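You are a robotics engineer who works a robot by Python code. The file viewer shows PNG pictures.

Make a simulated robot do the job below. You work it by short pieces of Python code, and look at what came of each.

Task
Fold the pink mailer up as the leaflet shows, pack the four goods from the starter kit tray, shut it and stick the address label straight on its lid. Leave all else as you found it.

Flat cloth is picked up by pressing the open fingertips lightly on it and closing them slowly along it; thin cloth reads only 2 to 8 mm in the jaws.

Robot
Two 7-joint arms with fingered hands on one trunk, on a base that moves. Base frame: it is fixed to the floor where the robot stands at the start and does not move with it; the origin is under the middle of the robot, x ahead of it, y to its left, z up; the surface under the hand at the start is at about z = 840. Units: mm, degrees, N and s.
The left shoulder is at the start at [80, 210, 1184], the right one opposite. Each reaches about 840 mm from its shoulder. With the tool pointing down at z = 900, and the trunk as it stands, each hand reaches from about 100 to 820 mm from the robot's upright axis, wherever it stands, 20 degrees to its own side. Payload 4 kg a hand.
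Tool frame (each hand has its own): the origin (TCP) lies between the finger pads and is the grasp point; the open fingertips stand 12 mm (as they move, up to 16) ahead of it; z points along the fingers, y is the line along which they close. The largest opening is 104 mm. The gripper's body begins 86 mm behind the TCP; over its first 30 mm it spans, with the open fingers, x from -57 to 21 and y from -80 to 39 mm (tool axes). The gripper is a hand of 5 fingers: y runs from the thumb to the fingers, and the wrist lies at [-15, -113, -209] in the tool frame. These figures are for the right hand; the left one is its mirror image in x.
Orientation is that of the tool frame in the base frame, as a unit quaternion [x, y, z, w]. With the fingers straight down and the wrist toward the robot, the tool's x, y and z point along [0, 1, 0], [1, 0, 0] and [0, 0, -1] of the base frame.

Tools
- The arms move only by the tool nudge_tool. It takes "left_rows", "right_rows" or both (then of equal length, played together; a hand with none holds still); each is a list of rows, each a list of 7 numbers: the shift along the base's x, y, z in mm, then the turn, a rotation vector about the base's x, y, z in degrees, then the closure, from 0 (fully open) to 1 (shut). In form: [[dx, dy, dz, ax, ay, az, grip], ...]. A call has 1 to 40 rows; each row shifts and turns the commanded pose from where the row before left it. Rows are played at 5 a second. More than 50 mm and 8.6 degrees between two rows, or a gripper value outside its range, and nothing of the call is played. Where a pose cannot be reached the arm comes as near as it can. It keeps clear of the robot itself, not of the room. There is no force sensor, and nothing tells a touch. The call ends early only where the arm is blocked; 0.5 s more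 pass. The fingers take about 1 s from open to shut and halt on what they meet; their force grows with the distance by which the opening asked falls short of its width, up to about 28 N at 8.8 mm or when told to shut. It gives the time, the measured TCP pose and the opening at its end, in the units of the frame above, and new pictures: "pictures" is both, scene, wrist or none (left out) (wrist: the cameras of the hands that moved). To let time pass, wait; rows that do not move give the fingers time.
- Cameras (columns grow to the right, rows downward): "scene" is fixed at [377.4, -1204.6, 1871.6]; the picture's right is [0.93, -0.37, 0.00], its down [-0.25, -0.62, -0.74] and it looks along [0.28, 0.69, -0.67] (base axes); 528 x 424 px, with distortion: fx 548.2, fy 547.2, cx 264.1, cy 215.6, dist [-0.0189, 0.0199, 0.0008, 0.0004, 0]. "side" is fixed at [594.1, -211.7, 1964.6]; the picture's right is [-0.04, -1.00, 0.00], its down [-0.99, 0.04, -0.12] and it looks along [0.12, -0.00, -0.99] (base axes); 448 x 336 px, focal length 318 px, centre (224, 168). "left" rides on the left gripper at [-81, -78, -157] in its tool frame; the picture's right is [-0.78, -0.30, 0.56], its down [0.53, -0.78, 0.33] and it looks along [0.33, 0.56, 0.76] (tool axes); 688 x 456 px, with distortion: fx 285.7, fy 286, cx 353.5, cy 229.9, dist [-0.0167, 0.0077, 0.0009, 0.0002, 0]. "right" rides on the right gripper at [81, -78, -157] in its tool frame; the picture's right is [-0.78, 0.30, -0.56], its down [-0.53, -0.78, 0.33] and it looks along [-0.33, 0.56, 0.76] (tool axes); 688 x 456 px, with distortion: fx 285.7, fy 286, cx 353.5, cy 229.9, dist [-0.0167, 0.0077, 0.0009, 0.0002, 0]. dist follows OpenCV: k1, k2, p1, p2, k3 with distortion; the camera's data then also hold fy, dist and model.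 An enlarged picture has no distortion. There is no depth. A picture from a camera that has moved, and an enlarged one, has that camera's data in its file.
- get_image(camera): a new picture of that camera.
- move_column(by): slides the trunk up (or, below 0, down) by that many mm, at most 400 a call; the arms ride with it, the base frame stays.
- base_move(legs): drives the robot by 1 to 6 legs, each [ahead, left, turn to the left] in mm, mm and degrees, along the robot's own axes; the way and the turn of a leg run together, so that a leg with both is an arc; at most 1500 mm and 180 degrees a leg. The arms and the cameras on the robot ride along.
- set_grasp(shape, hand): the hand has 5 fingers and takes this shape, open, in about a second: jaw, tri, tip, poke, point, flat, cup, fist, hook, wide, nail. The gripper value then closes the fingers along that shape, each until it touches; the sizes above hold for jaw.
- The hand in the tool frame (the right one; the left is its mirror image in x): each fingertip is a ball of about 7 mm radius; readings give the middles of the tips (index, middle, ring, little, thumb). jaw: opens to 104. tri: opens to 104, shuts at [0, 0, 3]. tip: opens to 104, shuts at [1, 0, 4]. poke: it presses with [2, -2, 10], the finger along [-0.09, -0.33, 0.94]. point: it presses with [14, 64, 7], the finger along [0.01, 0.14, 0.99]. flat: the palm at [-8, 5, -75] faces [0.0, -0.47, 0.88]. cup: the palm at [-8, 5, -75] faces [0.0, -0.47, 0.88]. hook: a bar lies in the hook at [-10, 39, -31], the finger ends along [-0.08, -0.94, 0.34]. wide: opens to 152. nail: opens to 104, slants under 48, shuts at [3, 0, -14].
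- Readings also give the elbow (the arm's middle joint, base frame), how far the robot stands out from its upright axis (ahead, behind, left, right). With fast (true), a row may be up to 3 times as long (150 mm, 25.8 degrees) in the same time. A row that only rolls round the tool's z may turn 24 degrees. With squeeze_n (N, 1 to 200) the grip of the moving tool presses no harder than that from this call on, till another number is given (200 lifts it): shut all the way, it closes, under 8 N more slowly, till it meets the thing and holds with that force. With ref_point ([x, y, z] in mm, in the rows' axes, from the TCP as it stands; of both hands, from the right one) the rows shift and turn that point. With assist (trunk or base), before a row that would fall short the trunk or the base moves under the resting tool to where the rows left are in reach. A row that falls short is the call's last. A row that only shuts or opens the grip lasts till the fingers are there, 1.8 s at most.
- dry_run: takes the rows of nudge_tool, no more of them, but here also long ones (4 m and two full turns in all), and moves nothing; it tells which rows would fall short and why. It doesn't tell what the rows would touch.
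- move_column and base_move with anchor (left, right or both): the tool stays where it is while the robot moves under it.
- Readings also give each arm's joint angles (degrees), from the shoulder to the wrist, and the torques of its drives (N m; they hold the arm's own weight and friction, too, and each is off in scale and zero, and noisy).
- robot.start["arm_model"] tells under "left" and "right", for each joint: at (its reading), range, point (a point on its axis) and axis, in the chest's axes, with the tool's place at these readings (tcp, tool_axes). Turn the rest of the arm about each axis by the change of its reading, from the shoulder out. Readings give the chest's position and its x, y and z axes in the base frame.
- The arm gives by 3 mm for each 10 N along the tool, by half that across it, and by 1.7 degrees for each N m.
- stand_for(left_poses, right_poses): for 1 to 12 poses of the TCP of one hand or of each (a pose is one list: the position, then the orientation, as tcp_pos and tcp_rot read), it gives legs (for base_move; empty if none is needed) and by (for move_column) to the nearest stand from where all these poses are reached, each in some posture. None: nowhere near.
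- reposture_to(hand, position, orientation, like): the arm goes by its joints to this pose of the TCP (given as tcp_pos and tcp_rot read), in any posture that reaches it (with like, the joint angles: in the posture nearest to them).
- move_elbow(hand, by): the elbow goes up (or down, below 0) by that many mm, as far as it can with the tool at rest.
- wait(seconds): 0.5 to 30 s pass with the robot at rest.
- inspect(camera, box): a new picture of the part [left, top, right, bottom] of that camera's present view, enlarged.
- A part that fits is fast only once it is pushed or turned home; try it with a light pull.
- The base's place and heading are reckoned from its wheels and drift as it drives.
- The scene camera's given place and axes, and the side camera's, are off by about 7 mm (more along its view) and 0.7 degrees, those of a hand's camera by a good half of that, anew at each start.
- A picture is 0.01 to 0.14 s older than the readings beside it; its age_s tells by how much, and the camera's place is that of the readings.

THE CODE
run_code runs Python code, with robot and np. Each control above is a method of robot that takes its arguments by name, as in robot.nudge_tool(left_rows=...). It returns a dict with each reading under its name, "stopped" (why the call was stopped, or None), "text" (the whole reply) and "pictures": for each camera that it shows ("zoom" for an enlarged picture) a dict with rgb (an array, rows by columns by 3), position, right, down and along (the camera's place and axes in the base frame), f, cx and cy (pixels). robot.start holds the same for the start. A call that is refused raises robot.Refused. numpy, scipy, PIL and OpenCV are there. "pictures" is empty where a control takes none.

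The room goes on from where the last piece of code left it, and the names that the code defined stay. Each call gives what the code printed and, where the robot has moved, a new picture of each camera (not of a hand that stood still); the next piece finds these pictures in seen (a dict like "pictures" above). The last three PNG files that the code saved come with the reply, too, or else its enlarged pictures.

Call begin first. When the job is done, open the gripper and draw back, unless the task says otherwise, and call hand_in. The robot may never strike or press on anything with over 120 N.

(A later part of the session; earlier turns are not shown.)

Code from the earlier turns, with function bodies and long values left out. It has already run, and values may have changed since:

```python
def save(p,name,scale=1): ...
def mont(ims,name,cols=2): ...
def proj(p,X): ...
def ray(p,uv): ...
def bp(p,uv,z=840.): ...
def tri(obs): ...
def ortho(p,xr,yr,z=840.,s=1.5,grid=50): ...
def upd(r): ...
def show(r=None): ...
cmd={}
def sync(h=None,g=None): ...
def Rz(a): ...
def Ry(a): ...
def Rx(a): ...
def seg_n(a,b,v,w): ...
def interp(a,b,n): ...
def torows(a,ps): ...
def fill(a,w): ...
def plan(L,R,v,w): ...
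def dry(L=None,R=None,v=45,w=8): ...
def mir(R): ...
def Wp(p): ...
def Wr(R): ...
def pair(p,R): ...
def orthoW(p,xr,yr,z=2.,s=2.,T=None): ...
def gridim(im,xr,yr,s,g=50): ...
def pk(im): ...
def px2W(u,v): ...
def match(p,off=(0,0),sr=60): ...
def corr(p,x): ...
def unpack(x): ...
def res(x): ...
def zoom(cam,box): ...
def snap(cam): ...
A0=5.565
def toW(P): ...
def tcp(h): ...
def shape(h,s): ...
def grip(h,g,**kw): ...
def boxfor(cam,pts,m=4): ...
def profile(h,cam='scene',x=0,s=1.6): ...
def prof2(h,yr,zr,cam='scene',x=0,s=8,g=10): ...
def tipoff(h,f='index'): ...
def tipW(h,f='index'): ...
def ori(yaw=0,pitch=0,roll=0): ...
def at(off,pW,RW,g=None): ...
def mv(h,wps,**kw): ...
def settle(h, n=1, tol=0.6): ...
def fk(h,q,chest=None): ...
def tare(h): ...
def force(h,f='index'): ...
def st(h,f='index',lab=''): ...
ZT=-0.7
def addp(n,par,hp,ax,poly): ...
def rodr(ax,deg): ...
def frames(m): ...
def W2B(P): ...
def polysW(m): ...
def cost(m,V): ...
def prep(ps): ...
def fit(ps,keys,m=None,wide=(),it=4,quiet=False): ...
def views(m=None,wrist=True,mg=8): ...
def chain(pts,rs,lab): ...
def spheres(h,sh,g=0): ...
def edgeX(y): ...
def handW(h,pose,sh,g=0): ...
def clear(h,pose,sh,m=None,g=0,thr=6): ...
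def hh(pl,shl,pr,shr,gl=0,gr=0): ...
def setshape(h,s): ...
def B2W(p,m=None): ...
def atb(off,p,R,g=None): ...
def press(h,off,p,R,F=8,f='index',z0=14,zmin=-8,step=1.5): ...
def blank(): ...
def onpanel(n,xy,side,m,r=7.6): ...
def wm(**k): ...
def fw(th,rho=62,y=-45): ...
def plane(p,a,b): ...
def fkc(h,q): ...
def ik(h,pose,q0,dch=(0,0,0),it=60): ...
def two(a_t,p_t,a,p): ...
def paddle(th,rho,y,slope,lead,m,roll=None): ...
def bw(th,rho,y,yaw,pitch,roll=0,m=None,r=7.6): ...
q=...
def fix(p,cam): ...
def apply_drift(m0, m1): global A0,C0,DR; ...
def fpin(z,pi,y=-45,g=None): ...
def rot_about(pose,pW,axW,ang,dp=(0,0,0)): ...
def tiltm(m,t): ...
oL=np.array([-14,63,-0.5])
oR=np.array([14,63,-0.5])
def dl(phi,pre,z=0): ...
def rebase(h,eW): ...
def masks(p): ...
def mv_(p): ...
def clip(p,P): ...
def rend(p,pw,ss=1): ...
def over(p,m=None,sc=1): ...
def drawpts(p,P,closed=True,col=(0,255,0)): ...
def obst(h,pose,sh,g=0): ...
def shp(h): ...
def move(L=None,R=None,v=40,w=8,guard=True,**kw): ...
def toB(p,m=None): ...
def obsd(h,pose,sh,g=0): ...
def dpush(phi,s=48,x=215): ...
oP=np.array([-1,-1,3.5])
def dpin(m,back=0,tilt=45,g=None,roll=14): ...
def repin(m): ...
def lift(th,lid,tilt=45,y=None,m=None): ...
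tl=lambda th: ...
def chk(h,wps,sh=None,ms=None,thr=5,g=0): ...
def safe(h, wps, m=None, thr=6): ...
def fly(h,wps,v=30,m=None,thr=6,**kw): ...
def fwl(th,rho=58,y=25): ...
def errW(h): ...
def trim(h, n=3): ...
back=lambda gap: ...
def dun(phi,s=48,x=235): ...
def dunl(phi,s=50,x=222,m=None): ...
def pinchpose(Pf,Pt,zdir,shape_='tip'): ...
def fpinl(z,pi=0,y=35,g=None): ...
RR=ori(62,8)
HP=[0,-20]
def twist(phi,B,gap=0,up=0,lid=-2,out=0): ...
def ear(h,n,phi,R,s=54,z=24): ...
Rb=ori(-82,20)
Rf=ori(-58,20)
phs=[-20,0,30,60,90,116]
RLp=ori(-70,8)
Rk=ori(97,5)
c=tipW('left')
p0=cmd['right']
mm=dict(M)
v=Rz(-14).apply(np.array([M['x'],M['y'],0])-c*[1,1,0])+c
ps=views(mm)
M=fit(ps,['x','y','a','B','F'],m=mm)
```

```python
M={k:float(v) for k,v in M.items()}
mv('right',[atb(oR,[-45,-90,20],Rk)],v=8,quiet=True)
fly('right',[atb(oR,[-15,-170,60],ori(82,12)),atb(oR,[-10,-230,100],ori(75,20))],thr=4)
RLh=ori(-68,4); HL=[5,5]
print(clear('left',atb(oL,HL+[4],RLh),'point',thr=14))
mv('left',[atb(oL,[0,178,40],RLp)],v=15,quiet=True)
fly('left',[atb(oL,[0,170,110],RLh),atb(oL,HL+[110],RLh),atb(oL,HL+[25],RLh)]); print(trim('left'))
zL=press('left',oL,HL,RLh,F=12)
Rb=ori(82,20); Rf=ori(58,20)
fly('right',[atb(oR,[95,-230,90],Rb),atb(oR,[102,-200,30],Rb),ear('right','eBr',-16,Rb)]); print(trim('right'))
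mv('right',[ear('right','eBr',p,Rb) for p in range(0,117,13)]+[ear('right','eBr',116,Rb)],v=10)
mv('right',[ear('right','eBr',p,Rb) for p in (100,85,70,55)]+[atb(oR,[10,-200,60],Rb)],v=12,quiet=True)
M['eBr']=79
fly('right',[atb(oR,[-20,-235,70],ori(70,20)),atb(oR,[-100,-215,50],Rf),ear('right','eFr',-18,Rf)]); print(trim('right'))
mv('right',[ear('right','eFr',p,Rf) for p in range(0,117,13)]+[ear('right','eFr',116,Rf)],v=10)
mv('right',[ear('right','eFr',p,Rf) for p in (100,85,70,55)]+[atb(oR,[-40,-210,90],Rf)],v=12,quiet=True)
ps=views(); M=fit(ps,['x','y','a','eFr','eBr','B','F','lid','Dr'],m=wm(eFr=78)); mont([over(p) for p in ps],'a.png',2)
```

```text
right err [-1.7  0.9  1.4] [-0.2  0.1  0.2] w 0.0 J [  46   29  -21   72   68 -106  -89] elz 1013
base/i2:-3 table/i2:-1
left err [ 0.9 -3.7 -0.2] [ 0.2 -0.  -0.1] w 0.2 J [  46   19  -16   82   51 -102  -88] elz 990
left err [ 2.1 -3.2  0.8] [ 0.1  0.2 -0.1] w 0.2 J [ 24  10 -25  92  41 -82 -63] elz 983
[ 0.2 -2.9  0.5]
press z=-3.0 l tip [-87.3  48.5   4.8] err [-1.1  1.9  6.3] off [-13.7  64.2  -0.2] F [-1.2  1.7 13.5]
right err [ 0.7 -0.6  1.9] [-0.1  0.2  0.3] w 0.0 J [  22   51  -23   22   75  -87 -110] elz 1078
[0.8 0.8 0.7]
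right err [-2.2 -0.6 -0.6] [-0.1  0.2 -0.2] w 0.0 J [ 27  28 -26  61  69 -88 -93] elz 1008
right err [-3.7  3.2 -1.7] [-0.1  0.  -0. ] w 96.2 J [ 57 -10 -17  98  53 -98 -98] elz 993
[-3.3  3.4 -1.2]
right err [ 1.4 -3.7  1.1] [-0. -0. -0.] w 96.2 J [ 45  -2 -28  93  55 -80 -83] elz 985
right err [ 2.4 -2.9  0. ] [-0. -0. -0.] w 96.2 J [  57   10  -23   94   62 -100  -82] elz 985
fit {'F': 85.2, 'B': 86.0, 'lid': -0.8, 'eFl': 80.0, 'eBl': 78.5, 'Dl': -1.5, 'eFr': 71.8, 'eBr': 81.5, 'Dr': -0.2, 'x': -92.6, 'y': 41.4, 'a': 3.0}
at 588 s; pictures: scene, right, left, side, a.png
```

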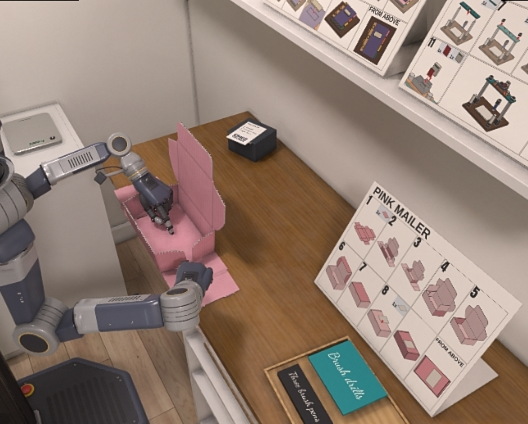

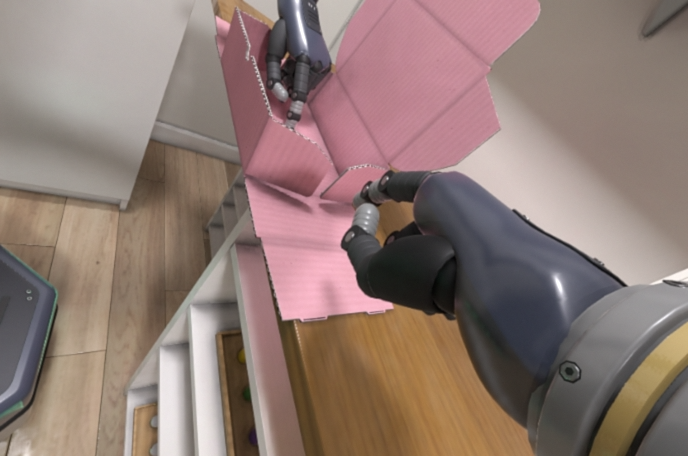

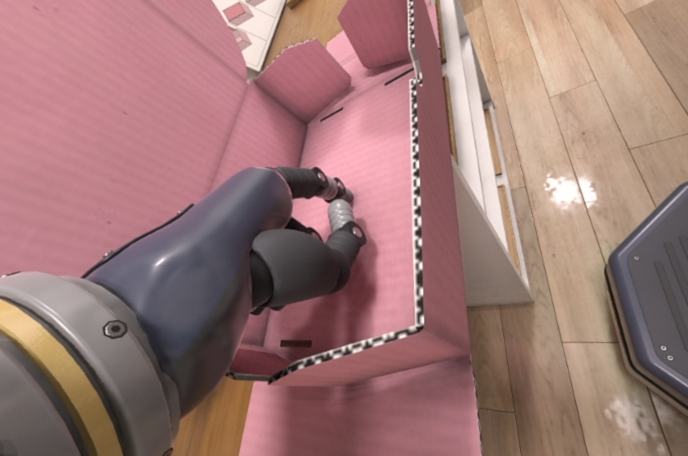

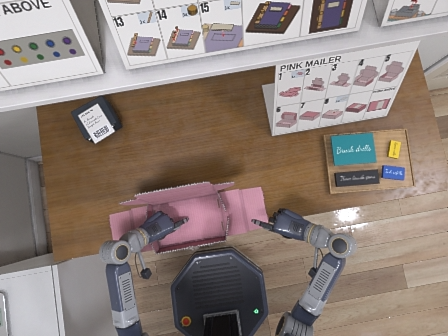

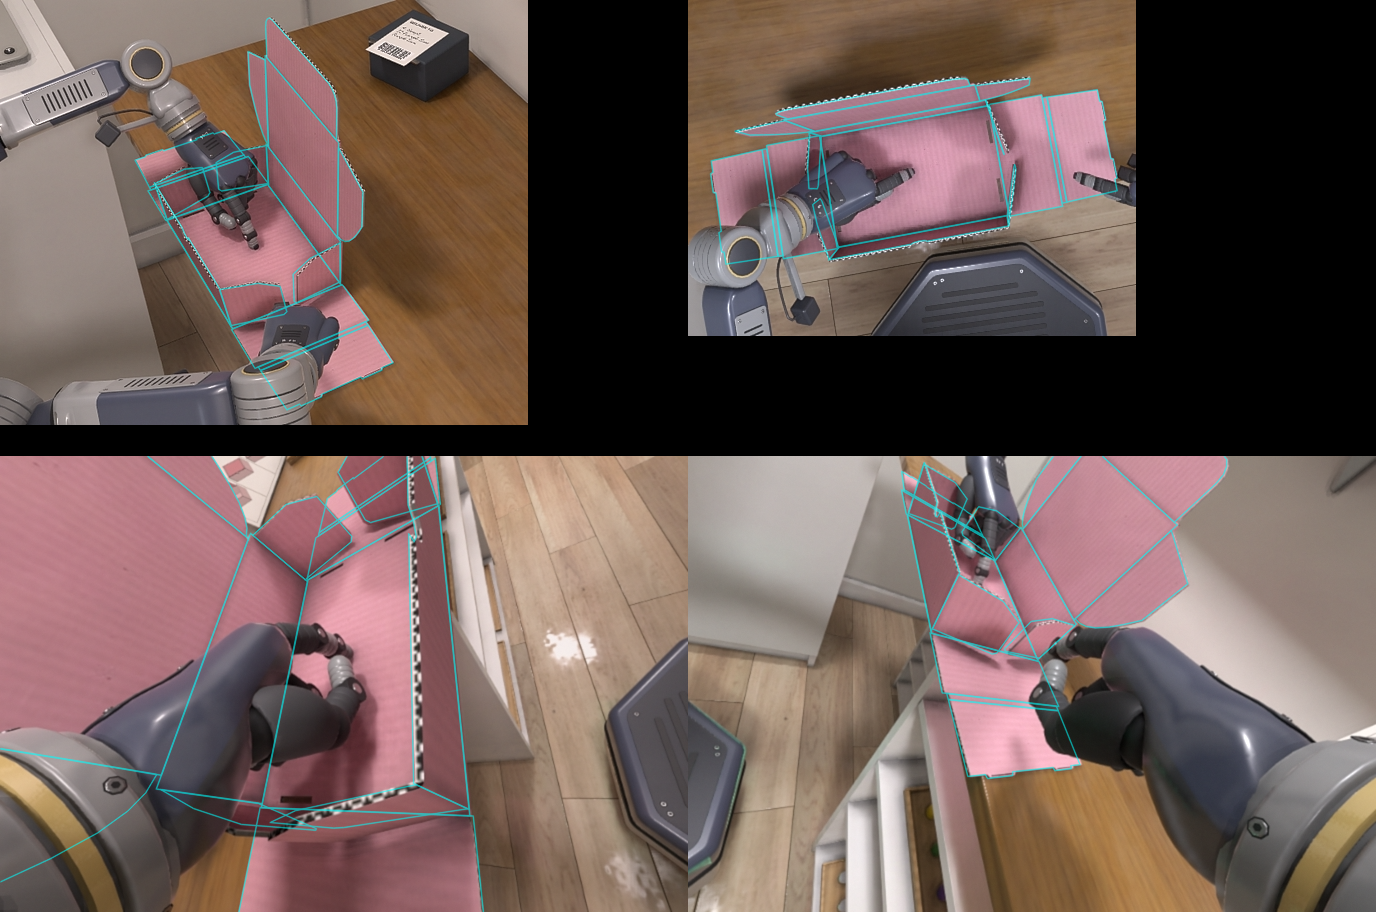

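```python
def exact(h,w_,n=1,tol=1.2):
    # nudge the hand so that its measured pose meets the wanted one (light contact only)
    for _ in range(n):
        e=errW(h)
        if np.linalg.norm(e)<tol: break
        rebase(h,0.7*e); mv(h,[w_],quiet=True,guard=False)
def earmore(h,n,R,top=129,start=60):
    fly(h,[ear(h,n,start,R)],thr=3,quiet=True)
    mv(h,[ear(h,n,p,R) for p in (75,90,105,118,top-4)],v=10,quiet=True)
    exact(h,ear(h,n,top-4,R)); mv(h,[ear(h,n,top,R)],quiet=True); print(n,np.round(errW(h),1))
    sg=1 if h=='left' else -1
    mv(h,[ear(h,n,p,R) for p in (115,100,85,70)]+[atb(oL if h=='left' else oR,[0,sg*185,45],ori(-sg*70,20))],v=12,quiet=True)
    M[n]=88.
earmore('right','eFr',Rf,start=55); earmore('right','eBr',Rb)
fly('right',[atb(oR,[-20,-210,110],ori(70,20))])
ps=views(); M=fit(ps,['x','y','a','eFr','eBr','eFl','eBl','B','F','lid']); mont([over(p) for p in ps],'a.png',2)
```

```text
right err [ 1.3 -3.9  1. ] [ 0.4  0.1 -0.3] w 96.2 J [ 54   0 -26  90  58 -89 -89] elz 984
right err [ 2.3 -2.8  0.3] [ 0.4  0.1 -0.3] w 0.0 J [ 47  -4 -30  93  55 -80 -83] elz 986
eFr [ 1.9 -0.1 -1.7]
right err [ 3.2 -1.  -0.4] [ 0.3 -0.2 -0.1] w 0.0 J [ 34  34 -31  52  74 -90 -99] elz 1025
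right err [ 1.3 -2.7 -2. ] [ 0.3 -0.2 -0.1] w 95.8 J [ 30  29 -32  60  72 -85 -93] elz 1012
eBr [ 0.2 -1.3 -1.2]
right err [ 0.4 -2.5  3.2] [ 0.4  0.  -0.2] w 0.0 J [ 48  21 -29  73  68 -93 -90] elz 996
right err [ 0.5 -0.2  0.6] [ 0.4  0.1 -0.1] w 0.0 J [  52   22  -27   84   69 -103  -82] elz 998
fit {'F': 84.8, 'B': 84.5, 'lid': -4.2, 'eFl': 73.5, 'eBl': 75.5, 'Dl': -1.5, 'eFr': 89.8, 'eBr': 92.2, 'Dr': -0.2, 'x': -92.1, 'y': 40.6, 'a': 2.9}
at 605 s; pictures: scene, right, side, a.png
```

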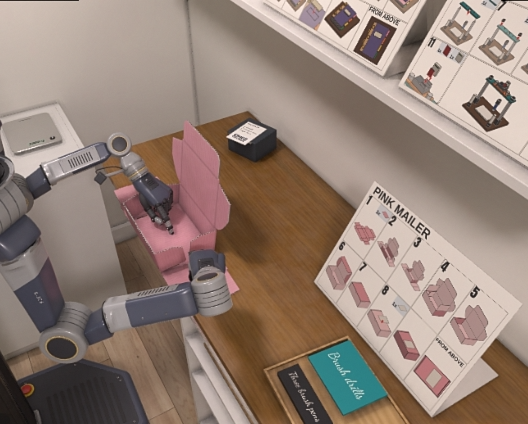

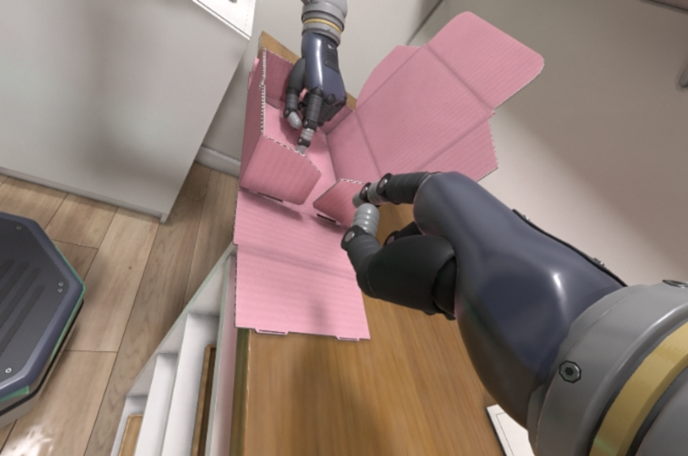

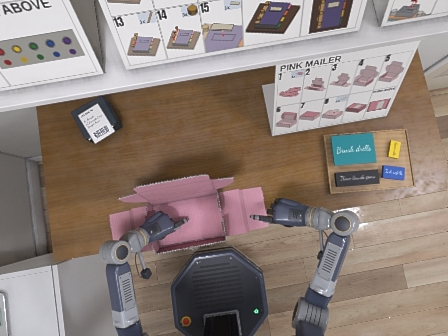

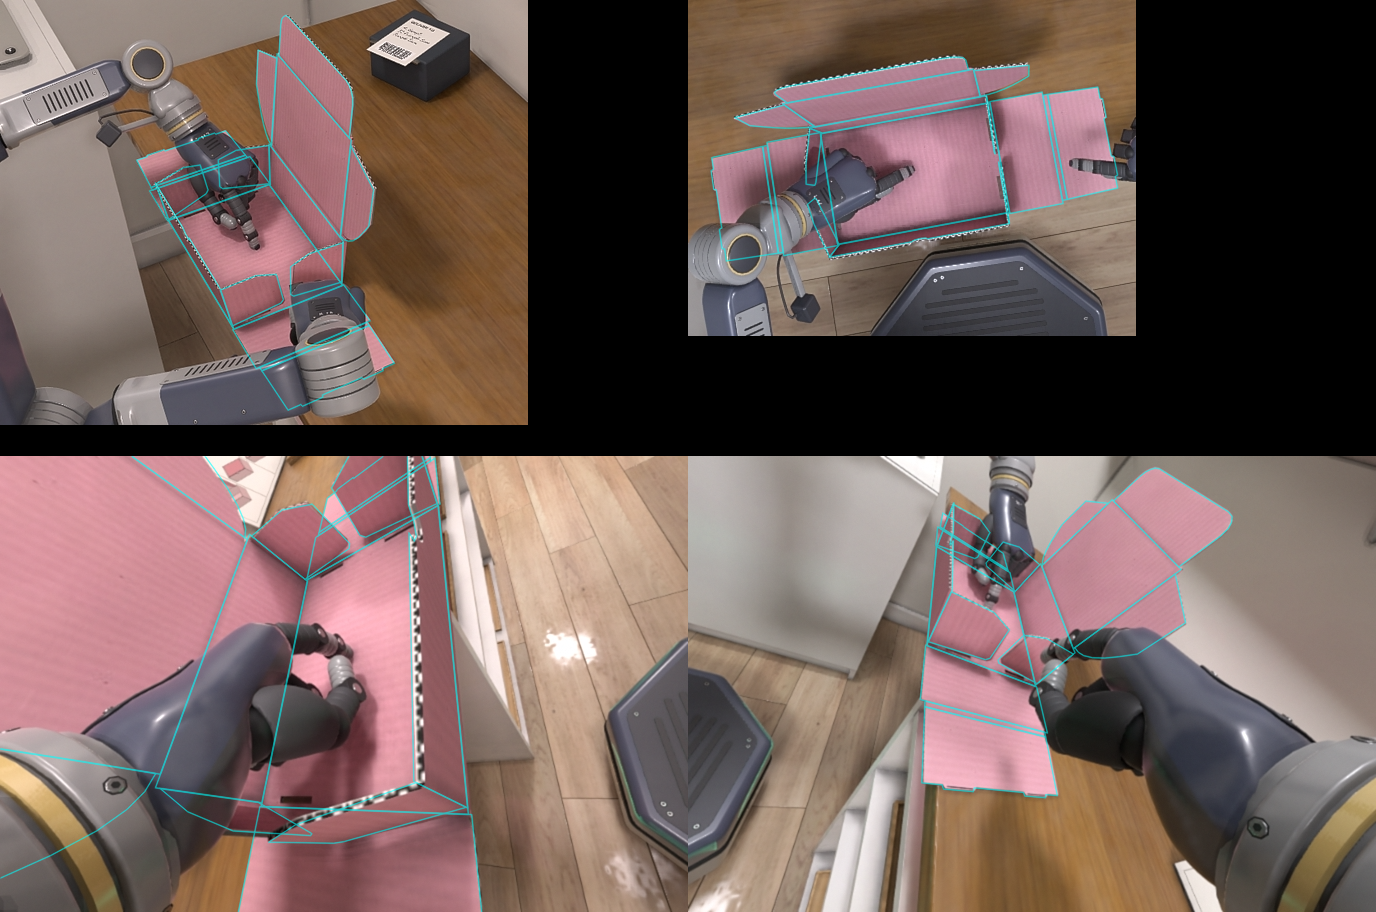

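```python
def wallpush(h,n,top,R,y,z=56):
    o=oL if h=='left' else oR; x=(75.5+z)*(1 if n=='B' else -1)
    return lambda th: at(o,onpanel(n,(x,y),-1,wm(**{n:th})),Rz(M['a'])*R)
fB=wallpush('right','B',92,ori(97,35),-92,50); fF=wallpush('right','F',92,ori(50,25),-70)
chk('right',[fB(72),fB(92)],ms=[M,wm(B=92)])
fly('right',[atb(oR,[40,-215,70],ori(85,28)),atb(oR,[105,-195,52],ori(92,33)),fB(66)],thr=4,quiet=True)
mv('right',[fB(84)],v=5,quiet=True); exact('right',fB(84)); mv('right',[fB(92)],v=3,quiet=True); mv('right',[fB(70),atb(oR,[100,-200,52],ori(92,33))],v=12,quiet=True)
M['B']=89
fly('right',[atb(oR,[30,-220,70],ori(80,28)),atb(oR,[-105,-170,70],ori(55,25)),fF(66)],thr=4,quiet=True)
mv('right',[fF(84)],v=5,quiet=True); exact('right',fF(84)); mv('right',[fF(92)],v=3,quiet=True); mv('right',[fF(70),atb(oR,[-120,-190,90],ori(40,30))],v=12,quiet=True)
ps=views(); M=fit(ps,['x','y','a','eFr','eBr','B','F','lid',{'B':1,'lid':-1.5}])
pr=snap('right'); E=[[edgeX(y),y,ZT] for y in np.linspace(-350,0,8)]
q=dict(pr); q['rgb']=drawpts(pr,E,False); save(over(q),'a.png')
Ms={'r':dict(M)}
def side(h,sig,x,yaw,pitch,rho=63):
    n='Sl' if h=='left' else 'Sr'; sg=1 if h=='left' else -1
    return at(oL if h=='left' else oR,onpanel(n,(x,sg*(118+rho)),-1,wm(**{n:sig})),Rz(M['a'])*ori(-sg*yaw,pitch))
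SP=[(-12,-70,25,40),(0,-69,25,40),(12,-68,27,40),(25,-62,33,40),(40,-50,45,40),(55,-35,58,36),(70,-20,70,32),(82,-12,78,30),(89,-12,80,30)]
chk('right',[side('right',*s) for s in SP],ms=[wm(Sr=max(0,s[0])) for s in SP])
print(dry(R=[atb(oR,[-115,-181,20],ori(25,40)),atb(oR,[-110,-181,-22],ori(25,40))]+[side('right',*s) for s in SP])[:300])
```

```text
0  |  
1 B/i2:-0 B/i1:5 |  
Traceback (most recent call last):
  File "code74", line 7, in <module>
    fly('right',[atb(oR,[40,-215,70],ori(85,28)),atb(oR,[105,-195,52],ori(92,33)),fB(66)],thr=4,quiet=True)
    ~~~^^^^^^^^^^^^^^^^^^^^^^^^^^^^^^^^^^^^^^^^^^^^^^^^^^^^^^^^^^^^^^^^^^^^^^^^^^^^^^^^^^^^^^^^^^^^^^^^^^^^
  File "code55", line 15, in fly
    safe(h,wps,m,thr); return mv(h,wps,v=v,**kw)
                              ~~^^^^^^^^^^^^^^^^
  File "code14", line 9, in mv
    def mv(h,wps,**kw): return move(**{h[0].upper():wps},**kw)
                               ~~~~^^^^^^^^^^^^^^^^^^^^^^^^^^^
  File "code43", line 25, in move
    if 'would fall short' in t: raise RuntimeError('reach: '+t[:500])
                                ^^^^^^^^^^^^^^^^^^^^^^^^^^^^^^^^^^^^^
RuntimeError: reach: right hand would fall short: row 6, 7 (row 6: joint 4 at its end (1 is at the shoulder); short by 17.0 mm and 2.0 degrees; the last pose is in reach with the trunk moved by -100.0 mm; with assist the robot looks for a place from which the rows are in reach)
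right fingertips at the last pose, as now bent (base frame): [[656.0, -174.0, 885.0], [702.0, -255.0, 891.0], [718.0, -256.0, 894.0], [731.0, -256.0, 898.0], [663.0, -215.0, 889.0]]
at 605 s; pictures: scene, side
```

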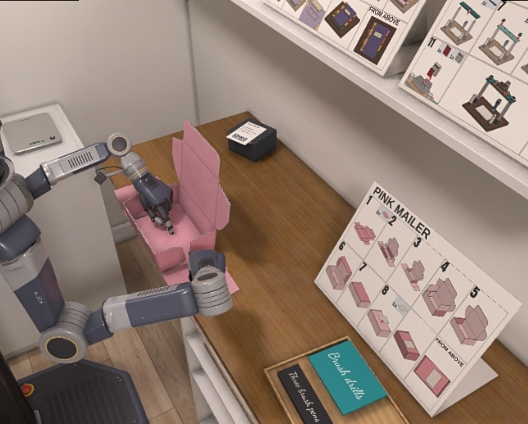

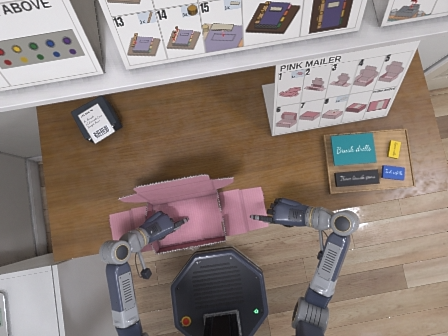

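```python
Rq=ori(82,28)
fB=wallpush('right','B',92,Rq,-108,45); fF=wallpush('right','F',92,ori(50,25),-70)
chk('right',[fB(70),fB(84),fB(92)],ms=[M,M,wm(B=92)])
fly('right',[atb(oR,[40,-205,70],ori(78,24)),atb(oR,[95,-170,45],Rq),fB(70)],thr=3,quiet=True)
mv('right',[fB(84)],v=5,quiet=True); exact('right',fB(84)); mv('right',[fB(92)],v=3,quiet=True); mv('right',[fB(72),atb(oR,[95,-180,45],Rq)],v=12,quiet=True)
M['B']=89
fly('right',[atb(oR,[30,-220,70],ori(75,28)),atb(oR,[-105,-170,70],ori(55,25)),fF(66)],thr=4,quiet=True)
mv('right',[fF(84)],v=5,quiet=True); exact('right',fF(84)); mv('right',[fF(92)],v=3,quiet=True); mv('right',[fF(70),atb(oR,[-120,-190,90],ori(40,30))],v=12,quiet=True)
ps=views(); M=fit(ps,['x','y','a','eFr','eBr','B','F','lid',{'B':1,'lid':-1.5}])
pr=snap('right'); E=[[edgeX(y),y,ZT] for y in np.linspace(-350,0,8)]
q=dict(pr); q['rgb']=drawpts(pr,E,False); save(over(q),'a.png')
def side(h,sig,x,yaw,pitch,rho=63):
    n='Sl' if h=='left' else 'Sr'; sg=1 if h=='left' else -1
    return at(oL if h=='left' else oR,onpanel(n,(x,sg*(118+rho)),-1,wm(**{n:sig})),Rz(M['a'])*ori(-sg*yaw,pitch))
SP=[(-12,-70,25,40),(0,-69,25,40),(12,-68,27,40),(25,-62,33,40),(40,-50,45,40),(55,-35,58,36),(70,-20,70,32),(82,-12,78,30),(89,-12,80,30)]
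chk('right',[side('right',*s) for s in SP],ms=[wm(Sr=max(0,s[0])) for s in SP])
print(dry(R=[atb(oR,[-115,-181,20],ori(25,40)),atb(oR,[-110,-181,-22],ori(25,40))]+[side('right',*s) for s in SP])[:300])
```

```text
0  |  
1 B/i2:-0 eBr/i2:-0 Dr/i1:3 Dr/i0:3 B/i1:3 eBr/i1:3 |  
2 B/i2:0 eBr/i2:0 Dr/i1:4 Dr/i0:4 B/i1:5 eBr/i1:5 |  
right err [-0.9  1.3  3.1] [ 0.   0.2 -0.3] w 0.0 J [  20   45  -23   30   82  -85 -106] elz 1057
right err [-0.3  0.5 -3.7] [ 0. -0. -0.] w 0.1 J [  75  -23  -11  110   61 -105  -99] elz 1014
fit {'F': 89.8, 'B': 87.8, 'lid': -0.4, 'eFl': 73.5, 'eBl': 75.5, 'Dl': -1.5, 'eFr': 95.8, 'eBr': 92.2, 'Dr': -0.2, 'x': -92.6, 'y': 40.9, 'a': 3.1}
0 Sr/i2:2 Sr/i1:3 |  
1 Sr/i2:-7 Pr/i2:-1 Sr/i1:4 table/i2:5 Ir/i2:5 |  
2 Sr/i2:-6 Pr/i2:-2 Ir/i2:2 Sr/i1:2 |  
3 Pr/i2:-7 Sr/i2:-6 Ir/i2:-4 Ir/i1:-3 Pr/i1:-3 Sr/i1:-0 |  
4 Pr/i2:-3 Ir/i1:-2 Ir/i2:-2 Sr/i2:-2 Pr/i1:-0 Ir/i0:1 |  
5 Sr/i2:-1 Pr/i2:1 Ir/i2:2 Ir/i1:4 |  
6 Sr/i2:-1 Pr/i2:3 |  
7 Sr/i2:-1 Pr/i2:4 |  
8 Sr/i2:-1 Pr/i2:4 |  
every row is in reach
right fingertips at the last pose, as now bent (base frame): [[547.0, -225.0, 903.0], [568.0, -314.0, 918.0], [583.0, -320.0, 921.0], [595.0, -323.0, 925.0], [542.0, -266.0, 911.0]]
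at 623 s; pictures: scene, right, side, a.png
```

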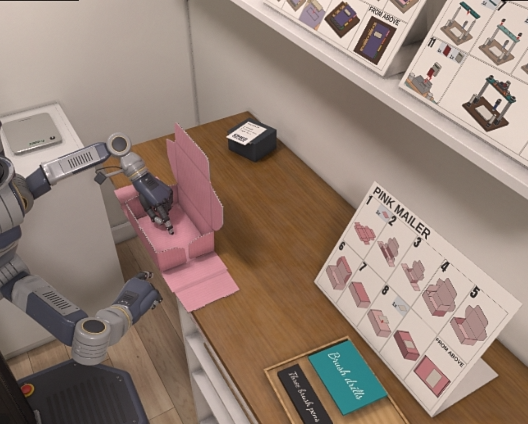

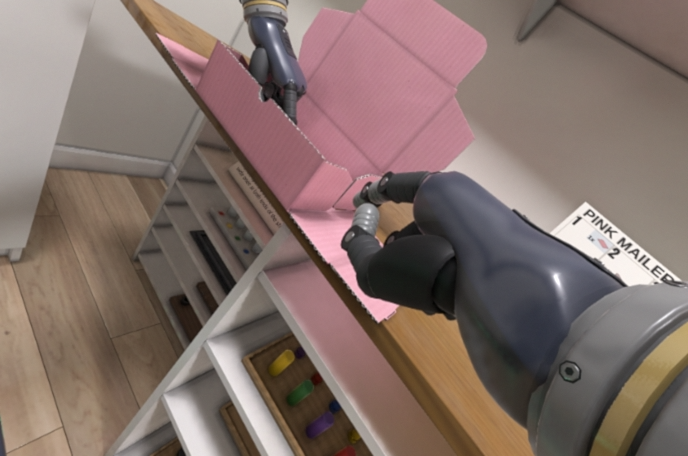

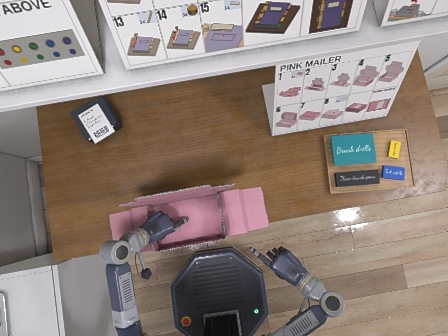

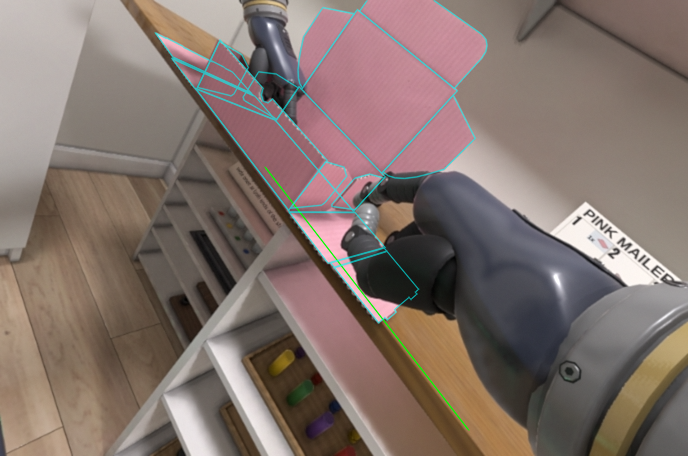

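```python
M['eFr']=90
SP=[(-12,-70,25,40),(0,-69,25,40),(12,-69,27,40),(25,-67,32,41),(40,-60,42,42),(55,-42,56,38),(70,-22,70,32),(82,-12,78,30),(89,-12,80,30)]
fly('right',[atb(oR,[-115,-181,20],ori(25,40)),atb(oR,[-105,-181,-24],ori(25,40))],quiet=True); print(trim('right'))
mv('right',[atb(oR,[-72,-181,-24],ori(25,40))]+[side('right',*s) for s in SP[:6]],v=8,w=4)
mm=wm(Sr=56); ps=views(mm); M=fit(ps,['x','y','a','Sr','Jr','F','B'],m=mm); mont([over(p) for p in ps],'a.png',2)
```

```text
[ 0.5  0.6 -0.8]
right err [-2.5 -1.2 -0.4] [-0.1 -0.  -0.1] w 0.1 J [  70   -2  -32   81   73  -93 -102] elz 984
fit {'F': 88.5, 'B': 87.8, 'lid': -0.4, 'eFl': 73.5, 'eBl': 75.5, 'Dl': -1.5, 'eFr': 90, 'eBr': 92.2, 'Dr': -0.2, 'Sr': 56, 'x': -90.3, 'y': 40.6, 'a': 4.0, 'Jr': 2.0}
at 629 s; pictures: scene, right, side, a.png
```

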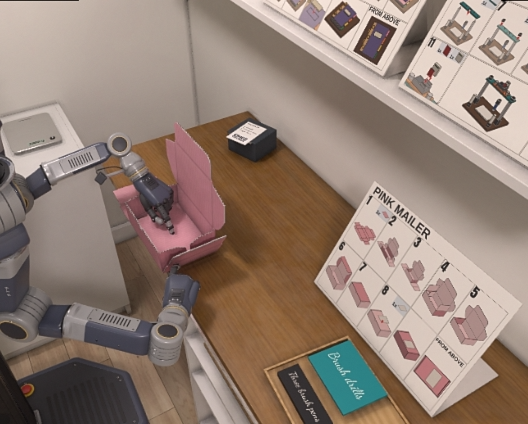

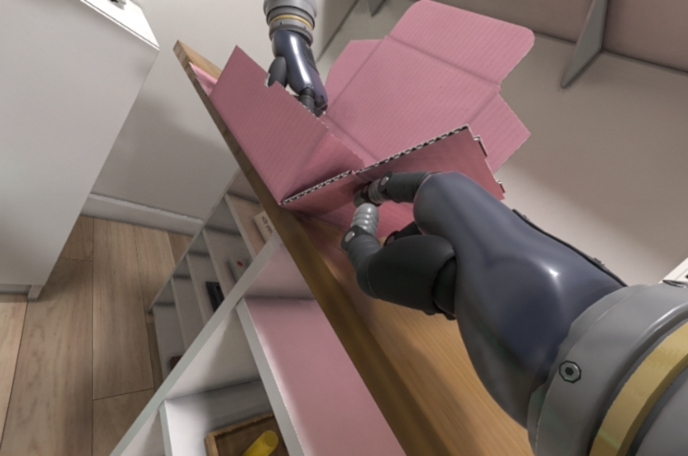

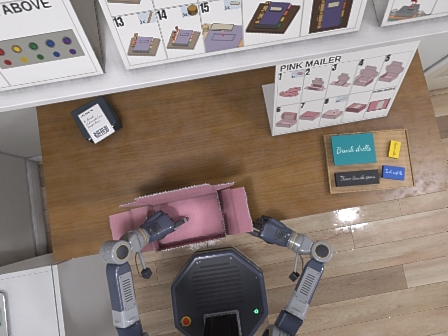

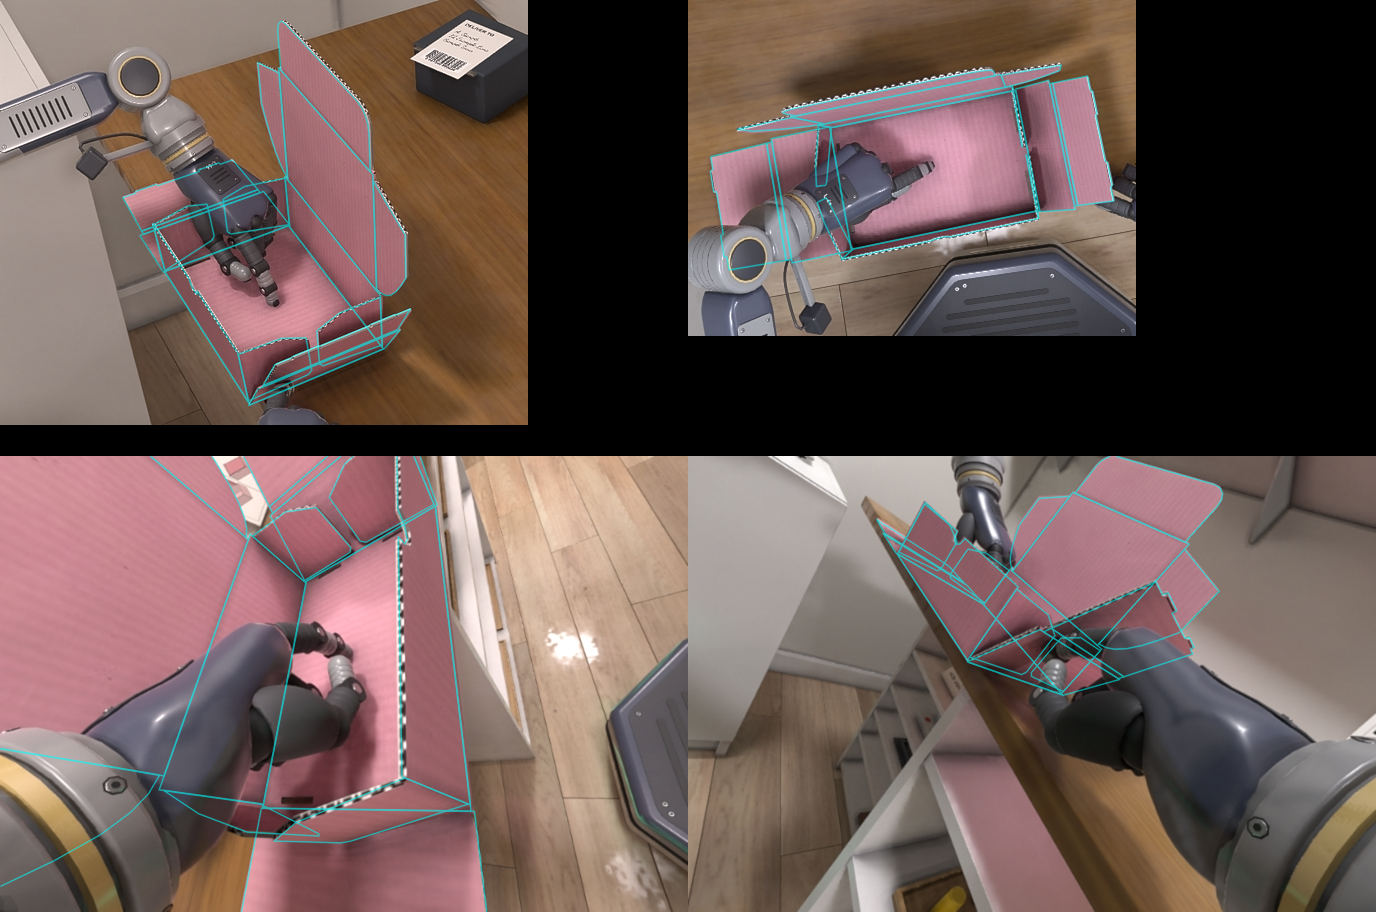

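```python
def jfold(h,psi,pitch,s=50,sig=89,x=-8,yaw=82):
    k='l' if h=='left' else 'r'; sg=1 if h=='left' else -1
    return at(oL if h=='left' else oR,onpanel('I'+k,(x,sg*(198.3+s)),-1,wm(**{'S'+k:sig,'J'+k:psi})),Rz(M['a'])*ori(-sg*yaw,pitch))
mv('right',[side('right',*s) for s in SP[6:]],v=8,w=4)
mm=wm(Sr=88); ps=views(mm); M=fit(ps,['x','y','a','Sr','Jr','F','B'],m=mm); a=[over(p) for p in ps[::2]]
JP=[(5,30,15),(15,30,35),(25,28,50),(45,25,50),(65,20,50),(85,14,50),(105,6,50),(120,0,50)]
chk('right',[jfold('right',*s) for s in JP],ms=[wm(Sr=89,Jr=s[0]) for s in JP])
mv('right',[jfold('right',*s) for s in JP[:6]],v=8,w=4)
mm=wm(Sr=88,Jr=85); ps=views(mm); M=fit(ps,['x','y','a','Sr','Jr','F','B'],m=mm); mont(a+[over(p) for p in ps[::2]],'a.png',2)
```

```text
right err [-2.  -1.3 -1.4] [-0.1  0.1 -0. ] w 0.1 J [ 49  26 -45  65  85 -90 -96] elz 1008
fit {'F': 89.0, 'B': 87.8, 'lid': -0.4, 'eFl': 73.5, 'eBl': 75.5, 'Dl': -1.5, 'eFr': 90, 'eBr': 92.2, 'Dr': -0.2, 'Sr': 95.5, 'x': -90.3, 'y': 40.4, 'a': 4.2, 'Jr': -11.8}
0 Ir/i2:-1 |  
1 Ir/i2:-0 |  
2 Ir/i2:-0 |  
3 Ir/i2:0 |  
4 Ir/i2:0 |  
5 Ir/i2:1 |  
6 Ir/i2:1 |  
7 Ir/i2:1 |  
right err [-2.2 -0.2  1.2] [ 0.5 -0.1 -0.1] w 0.1 J [ 42  30 -52  83  73 -86 -72] elz 1014
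fit {'F': 89.0, 'B': 87.8, 'lid': -0.4, 'eFl': 73.5, 'eBl': 75.5, 'Dl': -1.5, 'eFr': 90, 'eBr': 92.2, 'Dr': -0.2, 'Sr': 95.2, 'x': -90.3, 'y': 40.6, 'a': 4.2, 'Jr': 86}
at 636 s; pictures: scene, right, left, side, a.png
```

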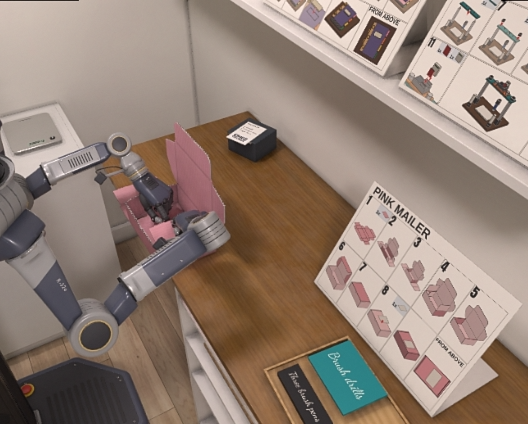

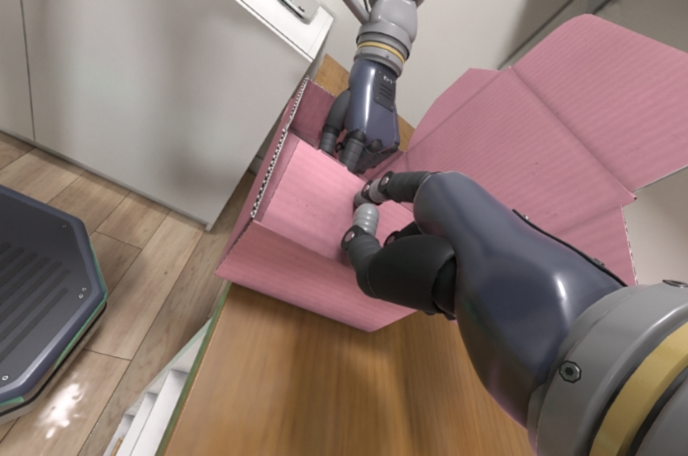

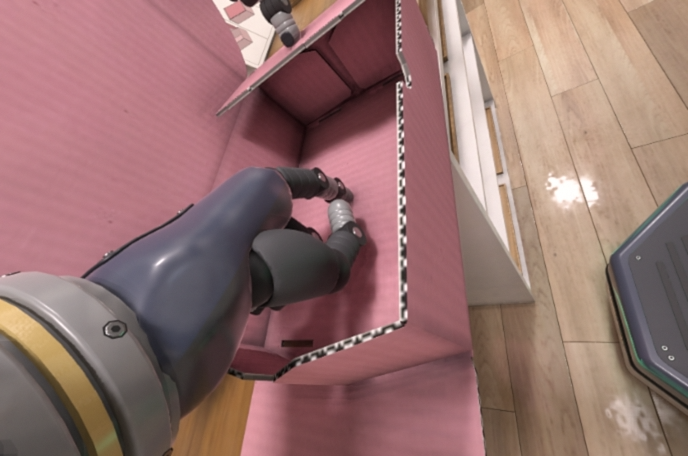

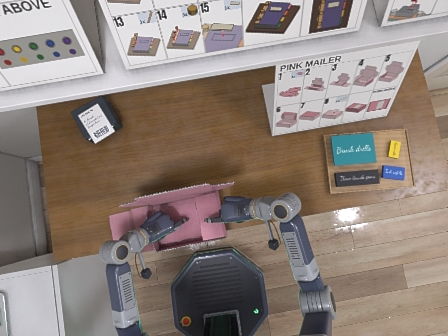

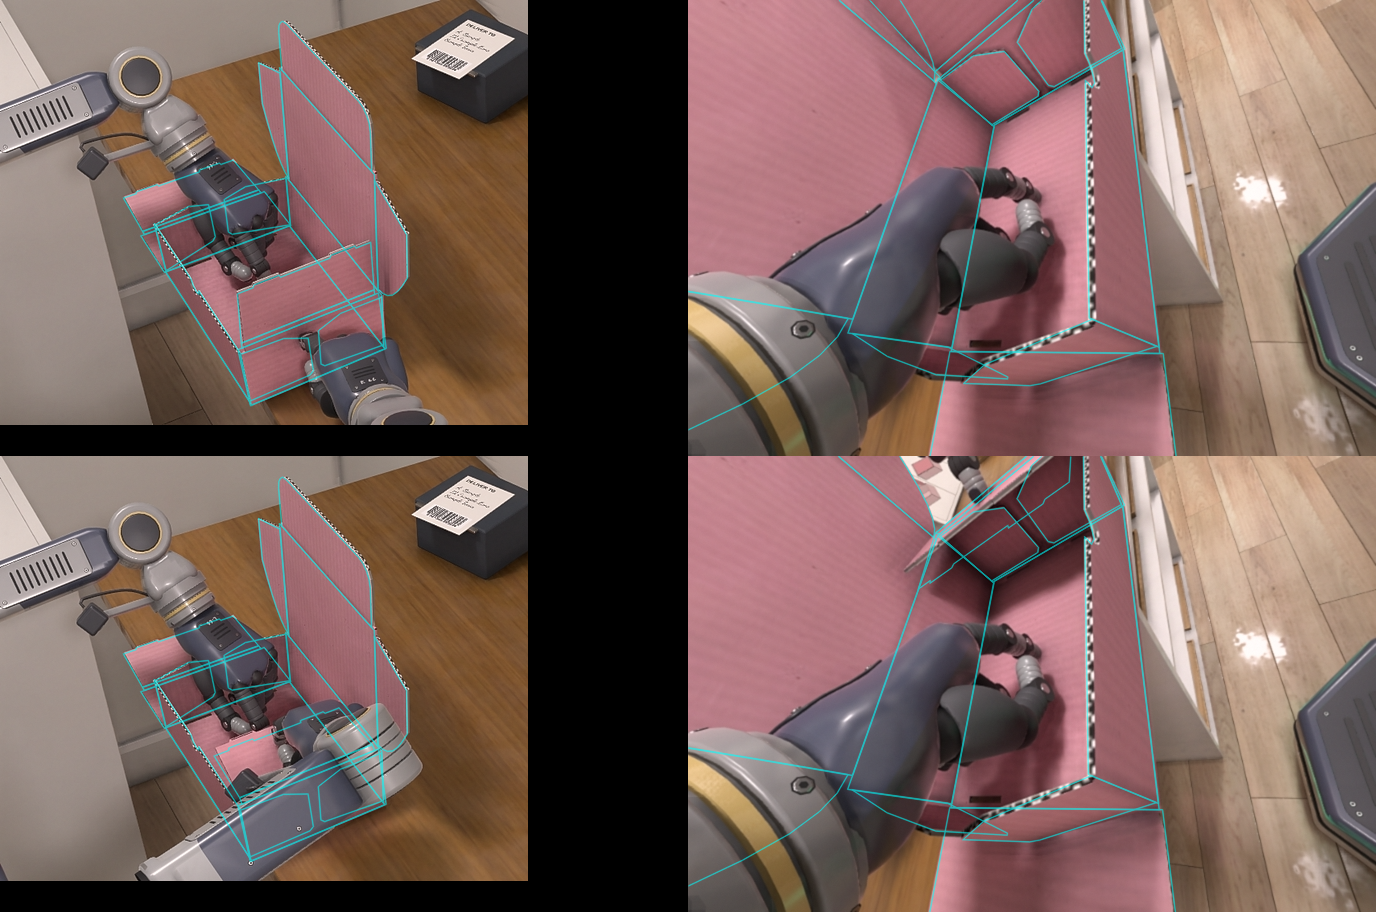

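```python
M.update(Sr=90,Jr=86)
JP=[(100,8,50),(115,2,48),(128,-3,44)]
chk('right',[jfold('right',*s) for s in JP],ms=[wm(Sr=89,Jr=s[0]) for s in JP])
mv('right',[jfold('right',*s) for s in JP],v=6,w=4)
mm=wm(Sr=88,Jr=128); ps=views(mm); a=[over(p,mm) for p in ps[2:]]
mv('right',[jfold('right',110,4,48),jfold('right',90,10,50),jfold('right',70,15,55),atb(oR,[-8,-110,150],ori(82,18)),atb(oR,[-8,-200,170],ori(75,18))],v=10,w=4)
mm=wm(Sr=60,Jr=70); ps=views(mm); M=fit(ps,['x','y','a','Sr','Jr',{'Sr':1,'Jr':-2},'F','B'],m=mm,wide=['Sr','Jr']); mont(a+[over(p) for p in ps[2:]],'a.png',2)
```

```text
0 Ir/i2:1 |  
1 Ir/i2:1 |  
2 Ir/i2:1 Pr/m1:4 Ir/m1:4 |  
right err [-1.1  2.3  0. ] [-0.1 -0.1 -0.2] w 0.1 J [ 37  35 -57  85  60 -87 -60] elz 1032
right err [-2.6  0.8  0.5] [ 0.1 -0.  -0.3] w 95.9 J [  56   37  -43   84   82 -100  -72] elz 1034
fit {'F': 88.5, 'B': 87.8, 'lid': -0.4, 'eFl': 73.5, 'eBl': 75.5, 'Dl': -1.5, 'eFr': 90, 'eBr': 92.2, 'Dr': -0.2, 'Sr': 67.0, 'x': -89.8, 'y': 40.1, 'a': 4.2, 'Jr': 73.8}
at 643 s; pictures: scene, right, side, a.png
```

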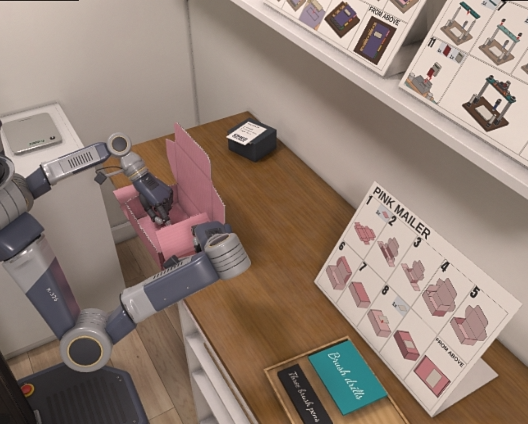

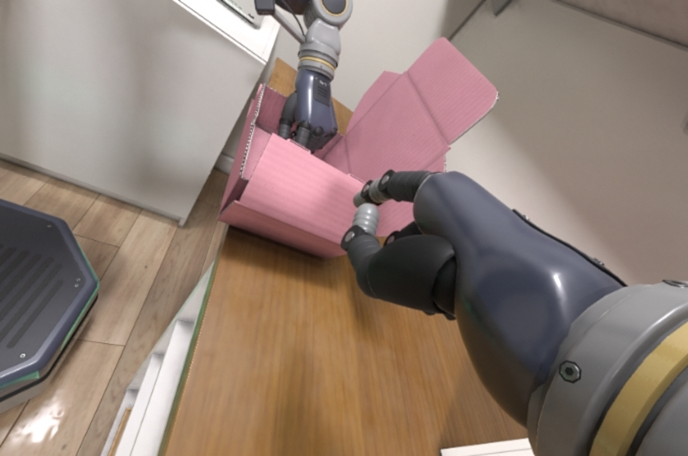

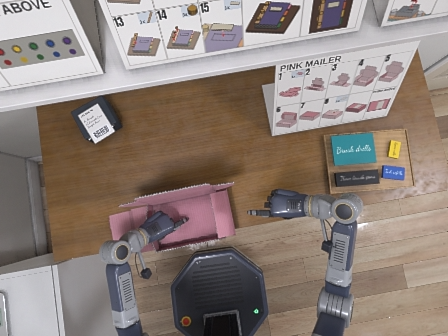

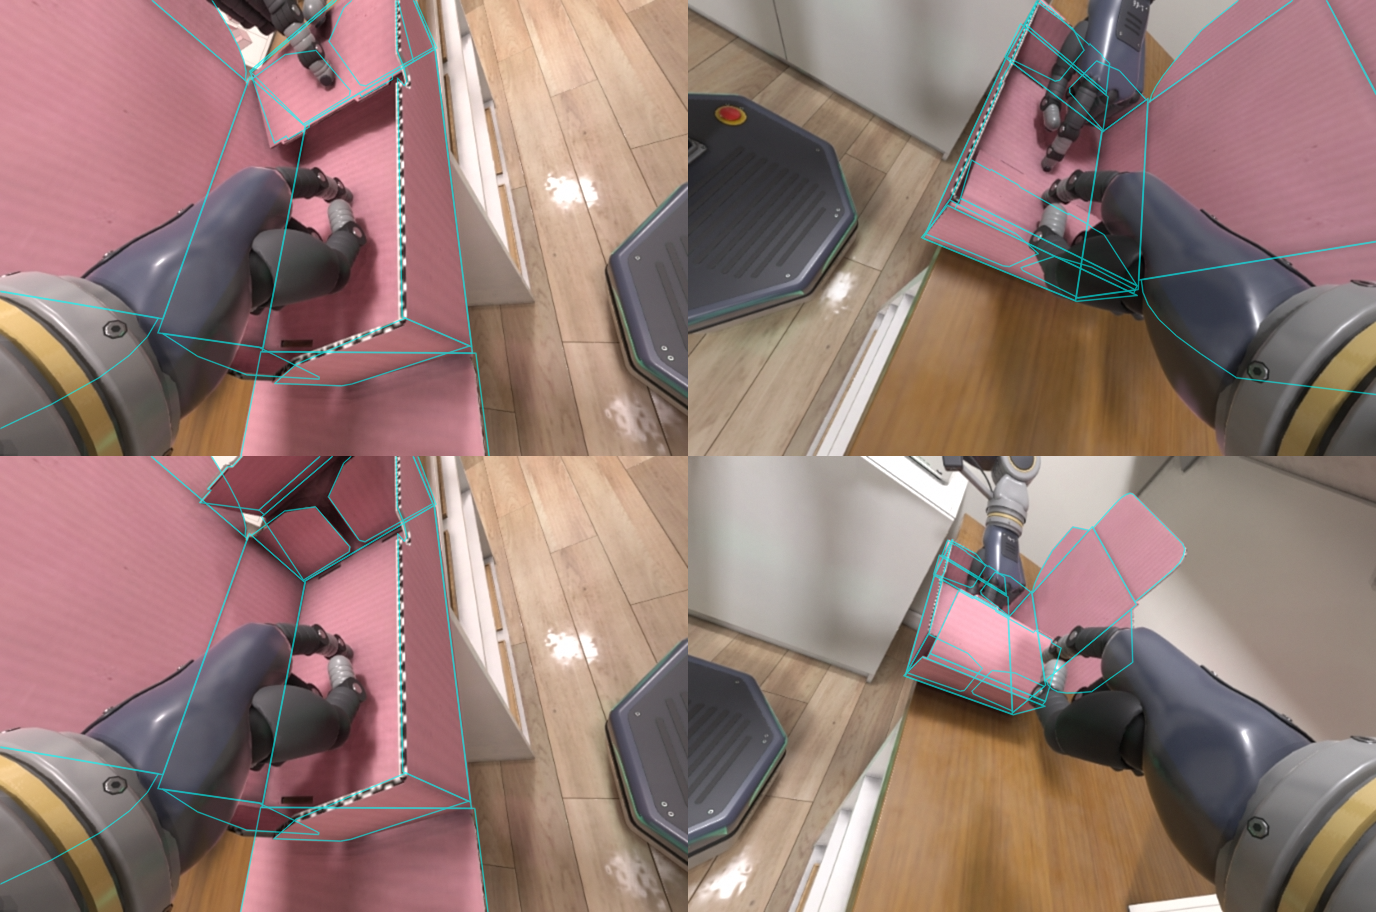

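```python
def roll(h,sig,psi,zt,s,gap=0,x=-14,g=None):
    k='l' if h=='left' else 'r'; sg=1 if h=='left' else -1; m=wm(**{'S'+k:sig,'J'+k:psi})
    Pt=onpanel('S'+k,(x,sg*(118+zt)),-1,m,7.6+gap); Pf=onpanel('I'+k,(x,sg*(198.3+s)),-1,m,7.4+gap)
    d=np.linalg.norm(Pf-Pt); gg=float(np.clip((118-d)/103,0,1))
    R=two((0,1,0),(0,0,1),Pf-Pt,[0,0,-1])
    return at(np.array([0,-0.5,3.]),(Pf+Pt)/2,R,gg if g is None else g)
setshape('right','jaw')
RP=[(67,74,58,48,14),(67,74,58,48,1),(78,80,58,48),(88,90,58,47),(89,105,58,45),(89,120,56,42),(89.5,140,50,38),(90,158,44,37),(90,170,40,37),(90,180,38,37)]
chk('right',[roll('right',*s) for s in RP],ms=[wm(Sr=s[0],Jr=s[1]) for s in RP])
print([round(roll('right',*s)[2],2) for s in RP],[np.round((Rz(-A0)*roll('right',*s)[1]).apply([0,0,1]),2) for s in RP[::3]])
p0=roll('right',*RP[0]); pre=[(p0[0]-50*p0[1].apply([0,0,1]),p0[1],p0[2])]
print(dry(R=pre+[roll('right',*s) for s in RP])[:300])
```

```text
0  | wrist-table:25 
1 Ir/m2:-0 Ir/i2:-0 Sr/t2:0 Ir/r2:4 |  
2 Ir/m2:-1 Ir/i2:-1 Sr/t2:-1 Ir/r2:2 Pr/t2:5 |  
3 Ir/m2:-1 Sr/t2:-1 Ir/i2:-1 Ir/r2:2 Pr/t2:3 eFr/t2:4 |  
4 Ir/m2:-2 Sr/t2:-1 Ir/i2:-1 Pr/t2:2 eFr/t2:2 Ir/r2:2 |  
5 Sr/t2:-2 Ir/m2:-2 Ir/i2:-2 Pr/t2:2 Ir/r2:2 eFr/t2:2 |  
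6 Ir/i2:-2 Sr/t2:-2 Ir/m2:-2 Pr/t2:0 Ir/r2:1 eFr/t2:1 Pr/t1:5 |  
7 Ir/i2:-2 Sr/t2:-2 Ir/m2:-2 Ir/r2:0 eFr/t2:1 Pr/t2:3 Pr/t1:3 |  
8 Ir/i2:-2 Sr/t2:-2 Ir/m2:-2 Ir/r2:-0 eFr/t2:1 Ir/l2:4 Sr/t1:4 |  
9 Sr/t2:-2 Ir/i2:-2 Ir/m2:-2 Ir/r2:-1 eBr/r2:0 eFr/t2:0 Ir/l2:2 |  
[0.31, 0.46, 0.48, 0.51, 0.56, 0.62, 0.72, 0.81, 0.87, 0.94] [array([-0.06,  0.89, -0.46]), array([-0.03,  0.45, -0.89]), array([-0.  ,  0.05, -1.  ]), array([ 0.  , -0.06, -1.  ])]
every row is in reach
right fingertips at the last pose, as now bent (base frame): [[532.0, -159.0, 875.0], [548.0, -153.0, 875.0], [565.0, -150.0, 879.0], [580.0, -148.0, 899.0], [557.0, -271.0, 884.0]]
at 645 s; pictures: scene, right, side
```

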